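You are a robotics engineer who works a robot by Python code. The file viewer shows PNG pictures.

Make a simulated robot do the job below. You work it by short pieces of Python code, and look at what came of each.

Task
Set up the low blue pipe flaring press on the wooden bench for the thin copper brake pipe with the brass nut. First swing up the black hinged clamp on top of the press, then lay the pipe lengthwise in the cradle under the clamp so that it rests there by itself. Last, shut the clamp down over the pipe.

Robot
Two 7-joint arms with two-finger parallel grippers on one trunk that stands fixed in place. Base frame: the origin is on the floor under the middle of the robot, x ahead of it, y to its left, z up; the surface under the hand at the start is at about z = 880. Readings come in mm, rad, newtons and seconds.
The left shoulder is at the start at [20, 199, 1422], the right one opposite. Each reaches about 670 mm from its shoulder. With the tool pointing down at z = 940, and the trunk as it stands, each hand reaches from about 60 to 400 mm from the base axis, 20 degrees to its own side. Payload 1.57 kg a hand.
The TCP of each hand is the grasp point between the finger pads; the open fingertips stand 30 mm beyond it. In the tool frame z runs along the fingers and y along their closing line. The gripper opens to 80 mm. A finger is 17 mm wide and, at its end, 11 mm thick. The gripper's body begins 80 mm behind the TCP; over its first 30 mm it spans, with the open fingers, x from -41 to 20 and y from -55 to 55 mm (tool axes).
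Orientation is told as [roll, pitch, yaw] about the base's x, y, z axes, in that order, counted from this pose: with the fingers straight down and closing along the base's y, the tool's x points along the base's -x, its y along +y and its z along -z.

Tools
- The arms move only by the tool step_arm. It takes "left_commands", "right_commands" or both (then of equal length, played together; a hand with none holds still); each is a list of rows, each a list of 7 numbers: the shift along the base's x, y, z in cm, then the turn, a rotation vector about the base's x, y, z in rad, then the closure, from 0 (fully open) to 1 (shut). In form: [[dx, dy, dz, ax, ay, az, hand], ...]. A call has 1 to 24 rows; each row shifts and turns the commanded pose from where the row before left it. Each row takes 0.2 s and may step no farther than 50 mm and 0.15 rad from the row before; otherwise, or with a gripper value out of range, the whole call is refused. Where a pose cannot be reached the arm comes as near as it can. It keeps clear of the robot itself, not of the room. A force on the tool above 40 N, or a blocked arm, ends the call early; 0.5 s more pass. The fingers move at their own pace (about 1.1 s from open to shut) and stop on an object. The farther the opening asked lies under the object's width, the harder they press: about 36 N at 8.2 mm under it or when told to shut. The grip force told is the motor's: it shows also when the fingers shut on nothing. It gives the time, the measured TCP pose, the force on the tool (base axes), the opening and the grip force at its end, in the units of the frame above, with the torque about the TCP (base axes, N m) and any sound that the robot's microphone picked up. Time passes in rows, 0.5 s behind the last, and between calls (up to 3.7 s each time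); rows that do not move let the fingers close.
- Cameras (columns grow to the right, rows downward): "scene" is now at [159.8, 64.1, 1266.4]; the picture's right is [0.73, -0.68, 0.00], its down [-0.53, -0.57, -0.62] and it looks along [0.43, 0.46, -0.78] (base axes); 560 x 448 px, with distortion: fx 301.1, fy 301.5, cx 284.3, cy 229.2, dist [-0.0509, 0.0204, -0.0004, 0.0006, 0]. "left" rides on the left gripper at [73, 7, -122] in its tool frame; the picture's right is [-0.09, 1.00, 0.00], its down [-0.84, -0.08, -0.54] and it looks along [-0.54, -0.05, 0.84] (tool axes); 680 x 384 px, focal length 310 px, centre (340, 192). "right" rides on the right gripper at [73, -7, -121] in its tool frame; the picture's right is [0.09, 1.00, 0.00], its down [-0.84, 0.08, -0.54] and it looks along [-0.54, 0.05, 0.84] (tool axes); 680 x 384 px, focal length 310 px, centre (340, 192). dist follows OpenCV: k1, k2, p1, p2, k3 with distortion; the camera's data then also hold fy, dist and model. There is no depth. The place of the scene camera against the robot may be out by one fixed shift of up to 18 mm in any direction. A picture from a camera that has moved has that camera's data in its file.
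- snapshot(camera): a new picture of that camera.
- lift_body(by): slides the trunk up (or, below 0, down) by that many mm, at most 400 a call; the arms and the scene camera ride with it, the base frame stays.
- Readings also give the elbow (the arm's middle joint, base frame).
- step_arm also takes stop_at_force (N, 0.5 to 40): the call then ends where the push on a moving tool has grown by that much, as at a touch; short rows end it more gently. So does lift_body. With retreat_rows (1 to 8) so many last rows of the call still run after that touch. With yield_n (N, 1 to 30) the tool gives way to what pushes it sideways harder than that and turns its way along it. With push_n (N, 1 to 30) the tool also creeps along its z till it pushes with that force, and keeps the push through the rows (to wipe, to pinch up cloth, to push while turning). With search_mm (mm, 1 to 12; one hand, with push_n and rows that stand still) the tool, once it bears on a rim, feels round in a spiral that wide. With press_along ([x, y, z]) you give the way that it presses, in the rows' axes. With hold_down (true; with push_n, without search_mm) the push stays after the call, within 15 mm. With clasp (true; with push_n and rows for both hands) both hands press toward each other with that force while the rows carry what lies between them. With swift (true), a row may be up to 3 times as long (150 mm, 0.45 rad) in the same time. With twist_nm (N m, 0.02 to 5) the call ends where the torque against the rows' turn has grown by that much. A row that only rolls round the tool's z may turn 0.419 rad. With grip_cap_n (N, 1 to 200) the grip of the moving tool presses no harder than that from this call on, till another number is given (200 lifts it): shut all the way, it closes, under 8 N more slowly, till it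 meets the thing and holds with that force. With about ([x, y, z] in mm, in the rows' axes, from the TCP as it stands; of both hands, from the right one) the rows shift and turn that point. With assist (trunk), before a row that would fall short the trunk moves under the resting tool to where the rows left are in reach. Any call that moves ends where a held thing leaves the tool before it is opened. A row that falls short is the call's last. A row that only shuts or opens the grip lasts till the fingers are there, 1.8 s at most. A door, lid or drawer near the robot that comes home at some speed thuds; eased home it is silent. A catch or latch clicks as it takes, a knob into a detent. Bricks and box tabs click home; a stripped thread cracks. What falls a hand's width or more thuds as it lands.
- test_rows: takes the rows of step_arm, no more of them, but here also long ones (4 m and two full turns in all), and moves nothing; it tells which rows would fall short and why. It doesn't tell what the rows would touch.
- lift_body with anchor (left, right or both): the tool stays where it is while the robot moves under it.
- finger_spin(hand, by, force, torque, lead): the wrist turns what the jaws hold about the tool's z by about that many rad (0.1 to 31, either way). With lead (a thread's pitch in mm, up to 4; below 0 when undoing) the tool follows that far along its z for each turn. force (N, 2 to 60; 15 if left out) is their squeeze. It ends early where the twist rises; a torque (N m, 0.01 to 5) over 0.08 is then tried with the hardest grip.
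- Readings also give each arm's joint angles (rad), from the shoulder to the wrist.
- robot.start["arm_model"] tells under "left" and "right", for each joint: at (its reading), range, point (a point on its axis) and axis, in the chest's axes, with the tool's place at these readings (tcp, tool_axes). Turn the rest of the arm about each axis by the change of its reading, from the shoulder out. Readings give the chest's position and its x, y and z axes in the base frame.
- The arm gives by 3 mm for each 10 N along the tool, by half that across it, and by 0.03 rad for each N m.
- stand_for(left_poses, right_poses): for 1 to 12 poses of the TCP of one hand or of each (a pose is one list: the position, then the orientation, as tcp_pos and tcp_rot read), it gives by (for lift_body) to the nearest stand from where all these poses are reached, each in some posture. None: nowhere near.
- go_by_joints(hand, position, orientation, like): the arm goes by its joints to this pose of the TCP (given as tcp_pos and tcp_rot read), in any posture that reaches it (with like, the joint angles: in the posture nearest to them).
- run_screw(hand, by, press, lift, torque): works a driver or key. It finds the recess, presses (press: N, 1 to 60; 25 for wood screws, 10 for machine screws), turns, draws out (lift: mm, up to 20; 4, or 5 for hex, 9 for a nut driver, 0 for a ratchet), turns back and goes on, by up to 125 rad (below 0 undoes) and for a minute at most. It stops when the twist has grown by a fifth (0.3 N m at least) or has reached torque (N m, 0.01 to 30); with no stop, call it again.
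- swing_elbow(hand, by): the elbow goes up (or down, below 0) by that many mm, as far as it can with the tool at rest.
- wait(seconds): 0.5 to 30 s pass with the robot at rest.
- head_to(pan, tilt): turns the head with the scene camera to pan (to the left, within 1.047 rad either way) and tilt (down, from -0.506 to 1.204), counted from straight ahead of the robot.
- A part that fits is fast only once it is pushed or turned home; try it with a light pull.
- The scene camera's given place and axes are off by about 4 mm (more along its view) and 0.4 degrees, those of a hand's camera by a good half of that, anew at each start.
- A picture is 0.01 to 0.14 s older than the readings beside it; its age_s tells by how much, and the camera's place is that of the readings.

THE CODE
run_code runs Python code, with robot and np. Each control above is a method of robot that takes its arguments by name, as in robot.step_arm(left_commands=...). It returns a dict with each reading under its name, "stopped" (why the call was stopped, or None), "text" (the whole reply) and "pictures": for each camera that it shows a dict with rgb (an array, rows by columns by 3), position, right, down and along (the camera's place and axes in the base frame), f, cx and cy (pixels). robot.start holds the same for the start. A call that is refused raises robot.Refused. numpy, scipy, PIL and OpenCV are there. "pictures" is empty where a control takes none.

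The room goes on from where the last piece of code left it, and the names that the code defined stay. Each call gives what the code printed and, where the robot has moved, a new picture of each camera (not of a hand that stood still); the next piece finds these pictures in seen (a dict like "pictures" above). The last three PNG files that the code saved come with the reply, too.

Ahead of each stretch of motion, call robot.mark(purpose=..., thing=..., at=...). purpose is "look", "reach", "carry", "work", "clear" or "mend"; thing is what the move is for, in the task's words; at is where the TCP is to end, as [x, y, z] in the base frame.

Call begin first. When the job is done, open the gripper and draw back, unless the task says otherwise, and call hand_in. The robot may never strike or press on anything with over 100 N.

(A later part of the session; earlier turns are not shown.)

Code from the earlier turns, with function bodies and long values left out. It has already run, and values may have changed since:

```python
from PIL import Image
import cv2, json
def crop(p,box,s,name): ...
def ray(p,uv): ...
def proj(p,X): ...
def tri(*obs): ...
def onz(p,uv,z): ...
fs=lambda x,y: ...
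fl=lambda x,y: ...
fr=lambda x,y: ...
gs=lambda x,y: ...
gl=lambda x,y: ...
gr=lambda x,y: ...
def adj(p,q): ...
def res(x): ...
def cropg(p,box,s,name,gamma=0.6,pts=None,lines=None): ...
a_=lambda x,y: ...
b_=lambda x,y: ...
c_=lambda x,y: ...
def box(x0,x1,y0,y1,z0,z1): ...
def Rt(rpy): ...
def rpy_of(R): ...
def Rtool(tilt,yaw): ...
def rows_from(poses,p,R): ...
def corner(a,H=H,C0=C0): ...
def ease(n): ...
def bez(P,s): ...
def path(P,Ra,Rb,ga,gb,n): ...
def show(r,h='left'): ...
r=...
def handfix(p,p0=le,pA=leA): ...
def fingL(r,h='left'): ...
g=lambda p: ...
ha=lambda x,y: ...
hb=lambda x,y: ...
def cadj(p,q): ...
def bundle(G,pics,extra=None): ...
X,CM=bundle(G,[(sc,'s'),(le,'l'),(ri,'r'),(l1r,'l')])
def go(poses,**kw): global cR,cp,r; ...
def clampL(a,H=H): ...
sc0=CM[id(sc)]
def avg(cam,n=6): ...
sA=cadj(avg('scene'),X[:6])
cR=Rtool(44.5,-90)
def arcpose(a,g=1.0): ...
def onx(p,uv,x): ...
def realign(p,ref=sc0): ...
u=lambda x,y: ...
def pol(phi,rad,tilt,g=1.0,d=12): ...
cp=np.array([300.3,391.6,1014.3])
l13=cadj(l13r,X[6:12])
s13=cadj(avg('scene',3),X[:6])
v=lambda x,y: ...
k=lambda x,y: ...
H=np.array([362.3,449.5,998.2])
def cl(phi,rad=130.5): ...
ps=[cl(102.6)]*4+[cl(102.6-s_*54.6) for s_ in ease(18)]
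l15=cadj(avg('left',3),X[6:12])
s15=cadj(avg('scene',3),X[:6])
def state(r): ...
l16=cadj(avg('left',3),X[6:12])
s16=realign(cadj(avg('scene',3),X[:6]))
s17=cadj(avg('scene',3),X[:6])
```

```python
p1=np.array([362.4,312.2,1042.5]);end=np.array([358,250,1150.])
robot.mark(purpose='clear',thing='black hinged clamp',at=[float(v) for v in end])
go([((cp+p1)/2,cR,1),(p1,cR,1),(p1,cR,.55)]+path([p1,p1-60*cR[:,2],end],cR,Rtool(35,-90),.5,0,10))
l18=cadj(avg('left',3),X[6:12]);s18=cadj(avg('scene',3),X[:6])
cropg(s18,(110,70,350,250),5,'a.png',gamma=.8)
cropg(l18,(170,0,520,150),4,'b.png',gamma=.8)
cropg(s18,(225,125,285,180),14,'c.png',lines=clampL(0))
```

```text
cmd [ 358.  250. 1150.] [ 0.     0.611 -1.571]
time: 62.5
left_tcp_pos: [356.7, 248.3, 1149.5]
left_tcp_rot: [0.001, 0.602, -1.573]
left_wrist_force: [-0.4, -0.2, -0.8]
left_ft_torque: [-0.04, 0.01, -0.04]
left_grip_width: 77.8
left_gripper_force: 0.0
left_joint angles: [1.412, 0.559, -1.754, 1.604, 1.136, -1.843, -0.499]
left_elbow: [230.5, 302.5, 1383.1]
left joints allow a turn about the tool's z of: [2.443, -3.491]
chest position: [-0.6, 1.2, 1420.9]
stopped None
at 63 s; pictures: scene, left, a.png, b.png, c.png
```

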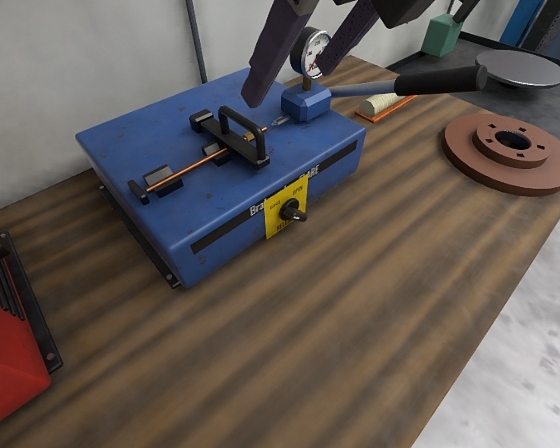

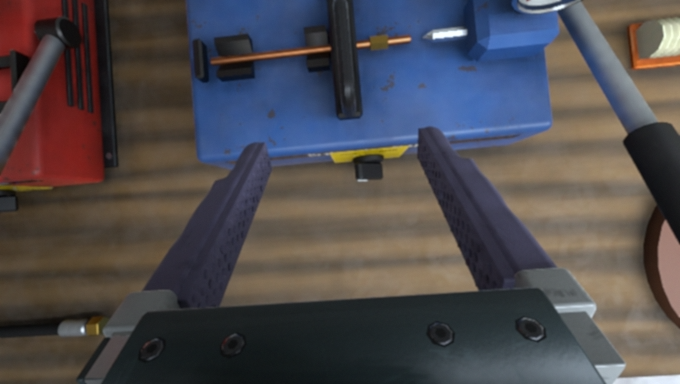

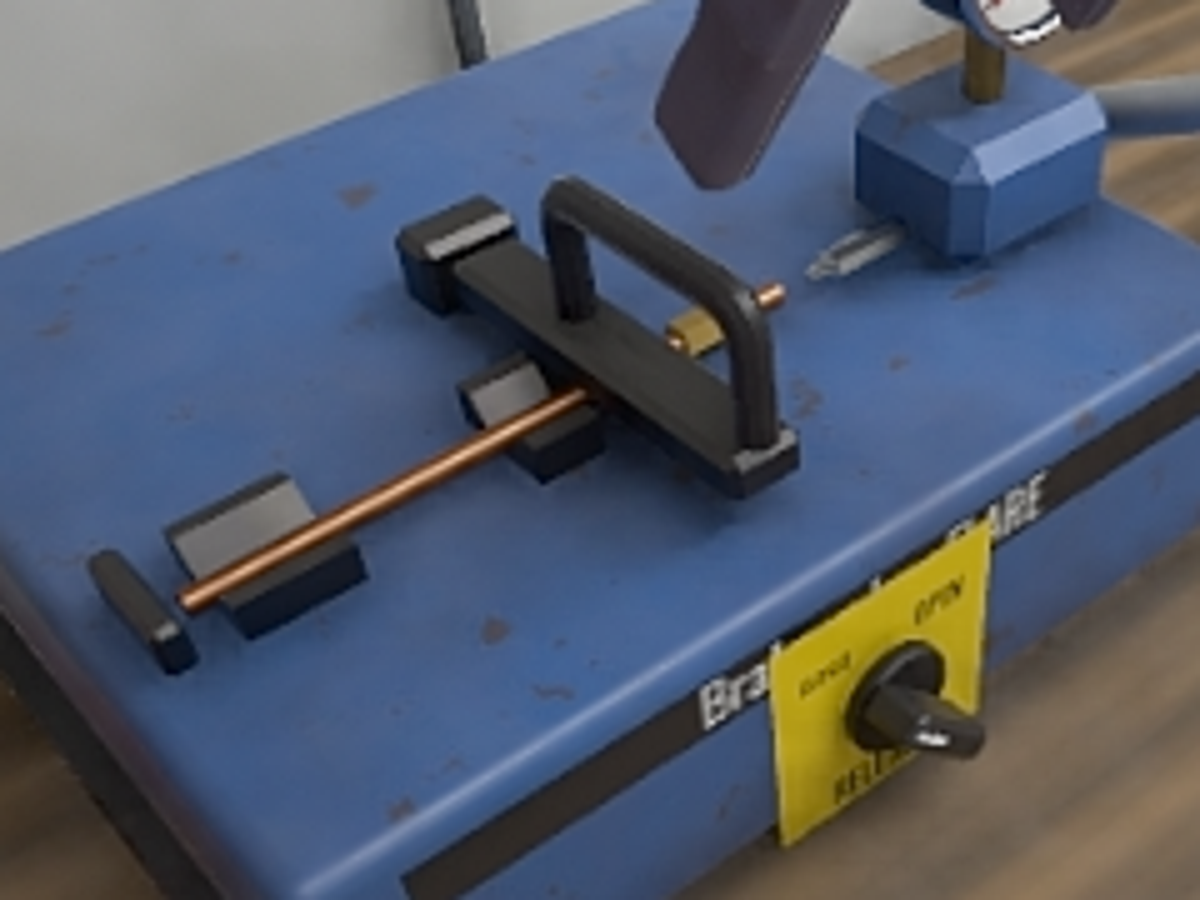

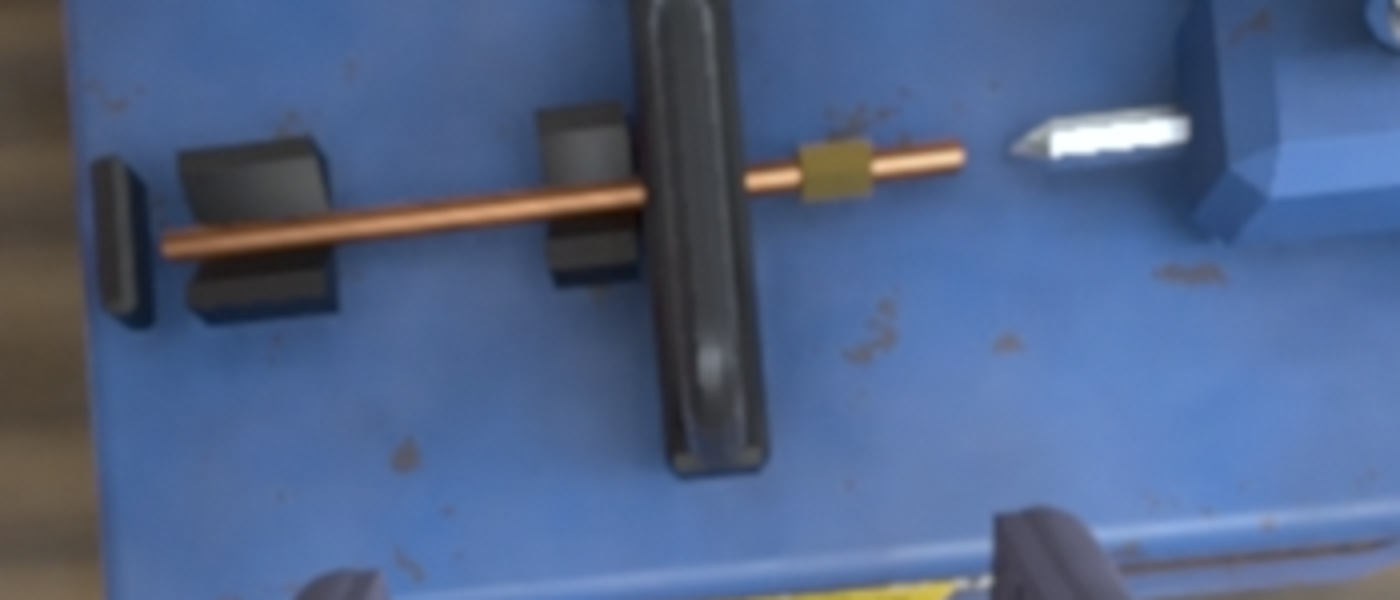

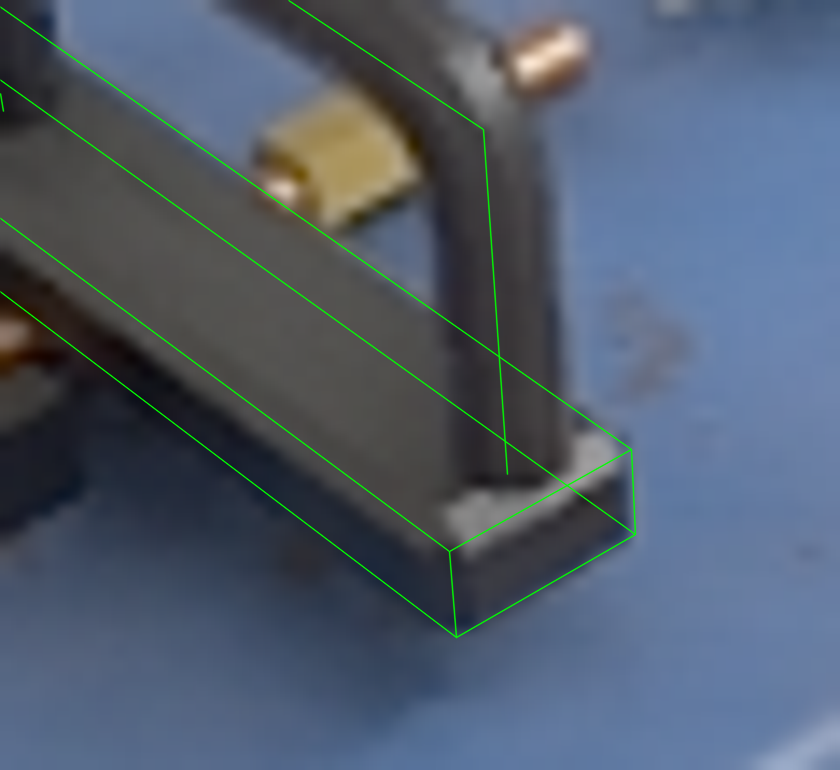

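```python
def shift(ref,p,box):
    U=lambda q:cv2.resize(cv2.cvtColor(q['rgb'].astype(np.float32),cv2.COLOR_RGB2GRAY)*0+q['rgb'][...,2].astype(np.float32),None,fx=8,fy=8,interpolation=cv2.INTER_CUBIC)
    a,b=U(ref),U(p);x0,y0,x1,y1=[8*v for v in box]
    m=cv2.matchTemplate(b[y0-32:y1+32,x0-32:x1+32],a[y0:y1,x0:x1],cv2.TM_CCOEFF_NORMED)
    return (np.array(cv2.minMaxLoc(m)[3])-32)/8
for nm,p in [('before press',s16),('pressed',s17),('released',s18)]:
    d=shift(sc0,p,(252,161,274,174))-(shift(sc0,p,(186,106,206,136))+shift(sc0,p,(262,185,310,240)))/2
    k1=np.diff(proj(sc0,[[361,315,993],[361,315,994]]),axis=0)[0]
    print(nm,d,'tip up mm',round(d[1]/k1[1],1),'deg',round(np.degrees(d[1]/k1[1]/135),2))
```

```text
before press [ 0.   -1.25] tip up mm 2.1 deg 0.9
pressed [ 0.062 -0.875] tip up mm 1.5 deg 0.63
released [ 0.125 -1.625] tip up mm 2.7 deg 1.17
at 63 s; pictures: none, as the robot has not moved
```

```python
ims=[]
for p in (sc0,s16,s17,s18):
    a=(255*(p['rgb'][100:180,183:283]/255.)**.6).astype(np.uint8);ims.append(np.array(Image.fromarray(a).resize((700,560),Image.BICUBIC)))
Image.fromarray(np.vstack([np.hstack(ims[:2]),np.hstack(ims[2:])])).save('a.png')
for nm,p in [('shut, gripped',sA),('before press',s16),('pressed',s17),('released',s18)]:
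    print(nm,'tip',shift(sc0,p,(252,161,274,174)),'rear bow',shift(sc0,p,(216,103,236,120)),'static',shift(sc0,p,(186,106,206,136)),shift(sc0,p,(262,185,310,240)),shift(sc0,p,(70,120,110,160)))
m=lambda x,y:(170+x/4-.5,y/4-.5);n_=lambda x,y:(110+x/5-.5,70+y/5-.5)
print('pipe ends',tri((l18,m(163,246)),(s18,n_(186,603))),tri((l18,m(966,156)),(s18,n_(781,293))),'cone',tri((l18,m(1010,151)),(s18,n_(807,280))))
```

```text
shut, gripped tip [-0.125 -0.625] rear bow [-0.25 -0.75] static [-0.375 -0.625] [-0.125 -0.375] [-0.5 -0.5]
before press tip [-0.25  -1.375] rear bow [-0.5 -1. ] static [-0.25  -0.125] [-0.25  -0.125] [ 0.    -0.125]
pressed tip [ 0.   -0.25] rear bow [-0.125  0.125] static [-0.125  0.625] [0.    0.625] [0.125 0.5  ]
released tip [ 0.    -2.125] rear bow [-0.375 -1.625] static [-0.25 -0.5 ] [ 0.  -0.5] [-0.125 -0.625]
pipe ends (array([228.4, 389.4, 985.8]), [0.2, 0.2]) (array([430.3, 390.6, 985.8]), [0.7, 0.7]) cone (array([441. , 390.6, 985.8]), [0.7, 0.7])
at 63 s; pictures: a.png
```

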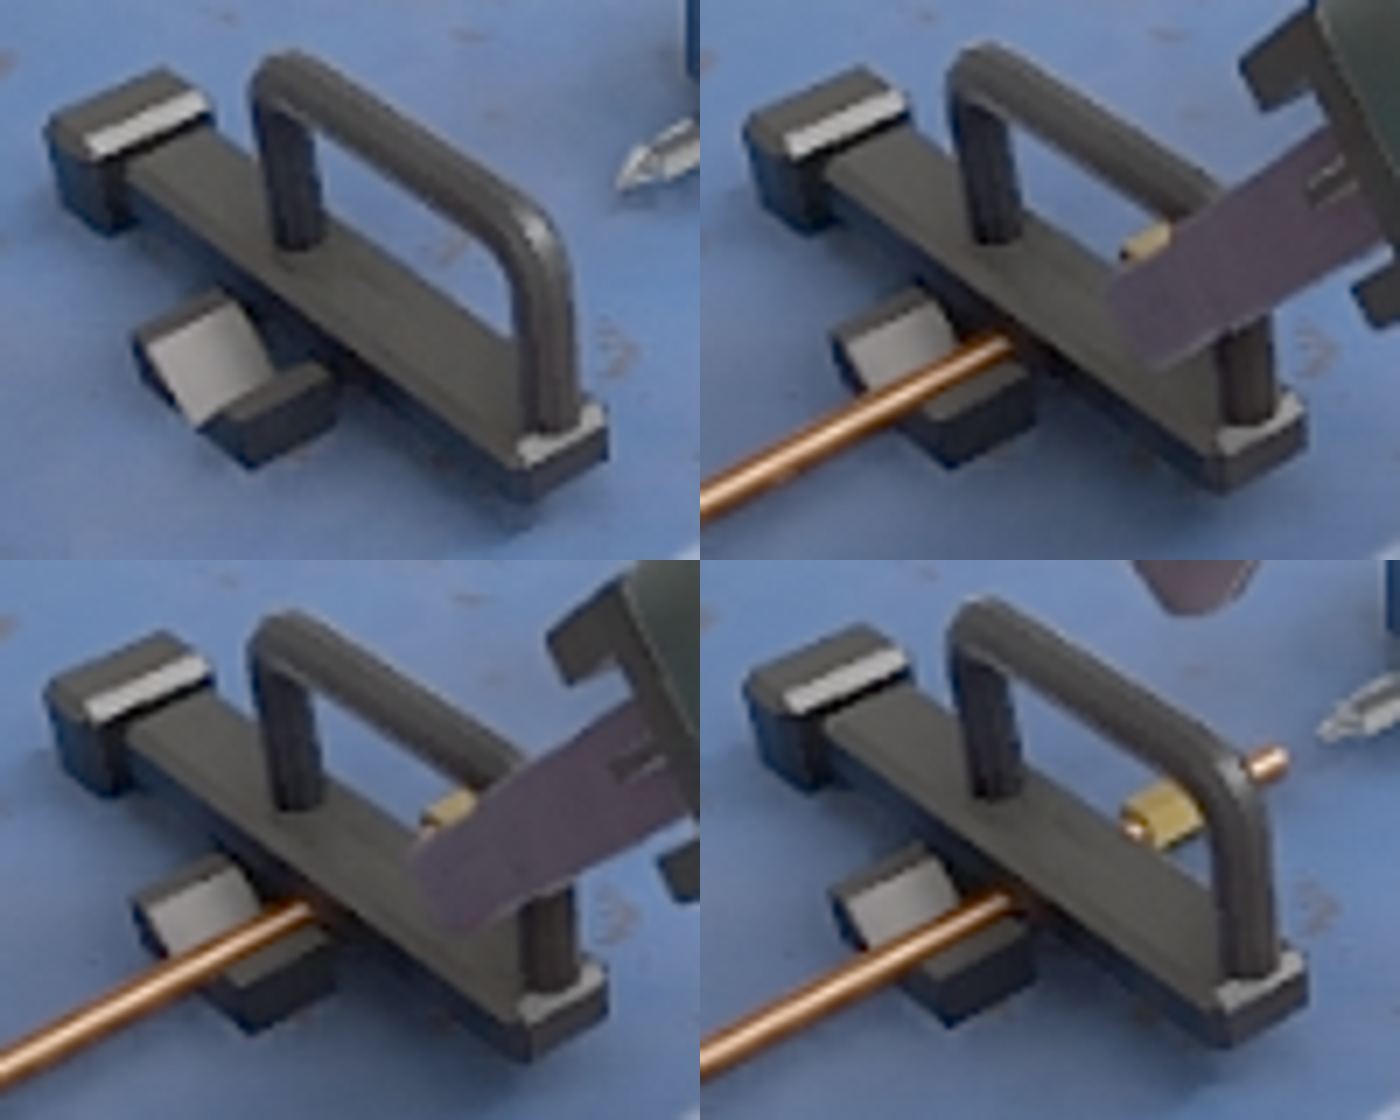

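```python
w=robot.wait(seconds=3);print([l for l in w['text'].split('\n') if 'heard' in l or 'grip_width' in l])
s19=cadj(avg('scene',4),X[:6]);l19=cadj(avg('left',4),X[6:12])
print('tip',shift(s18,s19,(252,161,274,174)),'bow',shift(s18,s19,(216,103,236,120)),'pipe',shift(s18,s19,(142,175,175,198)),'static',shift(s18,s19,(262,185,310,240)))
T=[]
for p in (s13,s19,l13,l15,l16,l19):
    c=proj(p,[398,389.7,988])[0].round().astype(int)
    a=(255*(p['rgb'][c[1]-22:c[1]+22,c[0]-22:c[0]+22]/255.)**.7).astype(np.uint8);T.append(np.array(Image.fromarray(a).resize((440,440),Image.BICUBIC)))
Image.fromarray(np.vstack([np.hstack(T[:3]),np.hstack(T[3:])])).save('a.png')
```

```text
['left_grip_width: 77.8', 'right_grip_width: 80.1']
tip [ 0.    -0.125] bow [0. 0.] pipe [-0.125  0.   ] static [0. 0.]
at 66 s; pictures: scene, a.png
```

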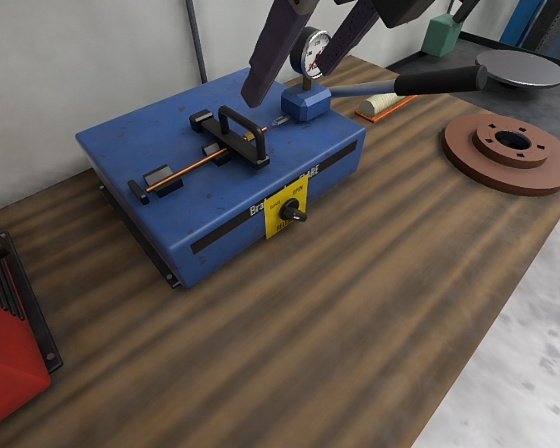

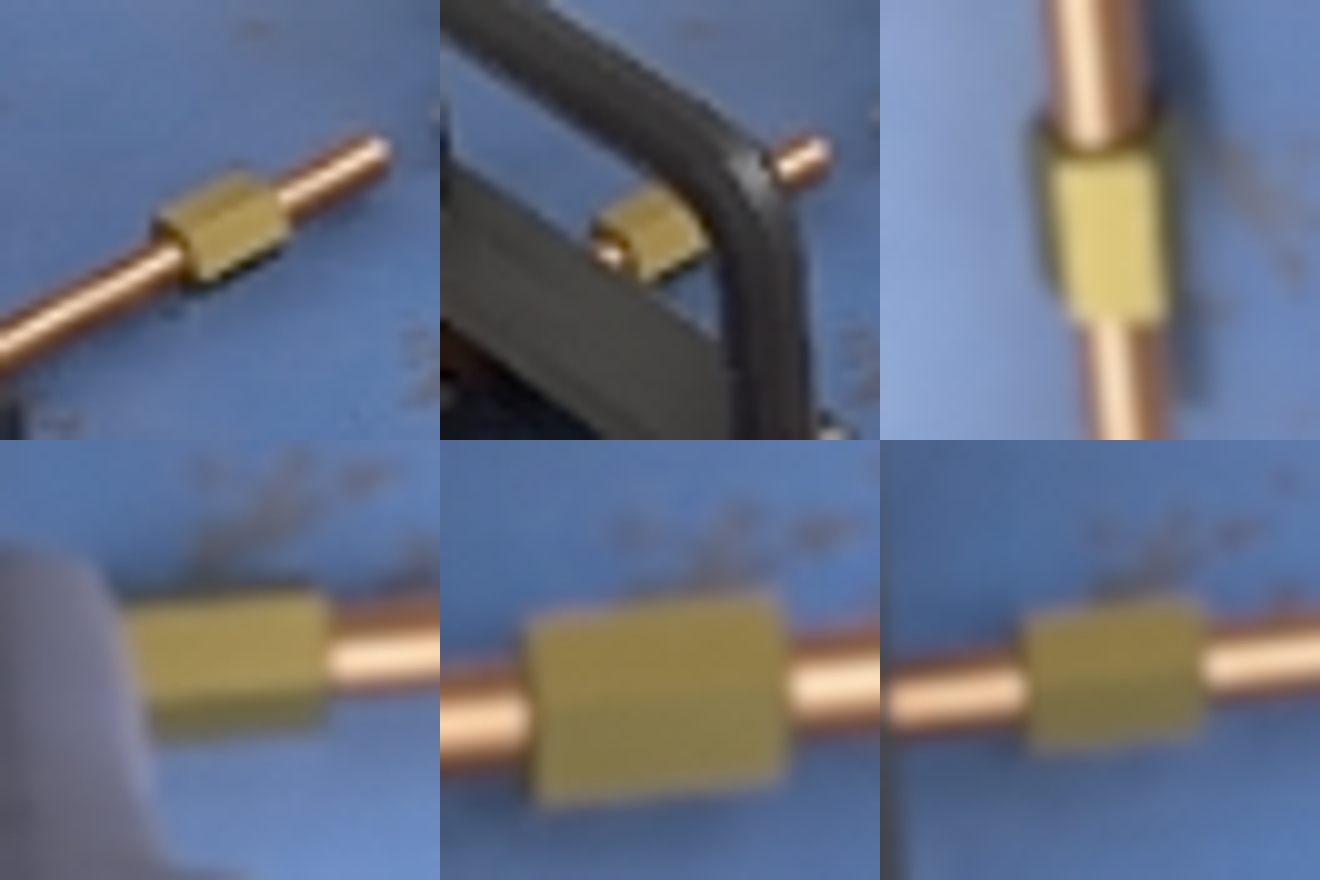

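Request:
hand_in()

```text
Handed in.
```

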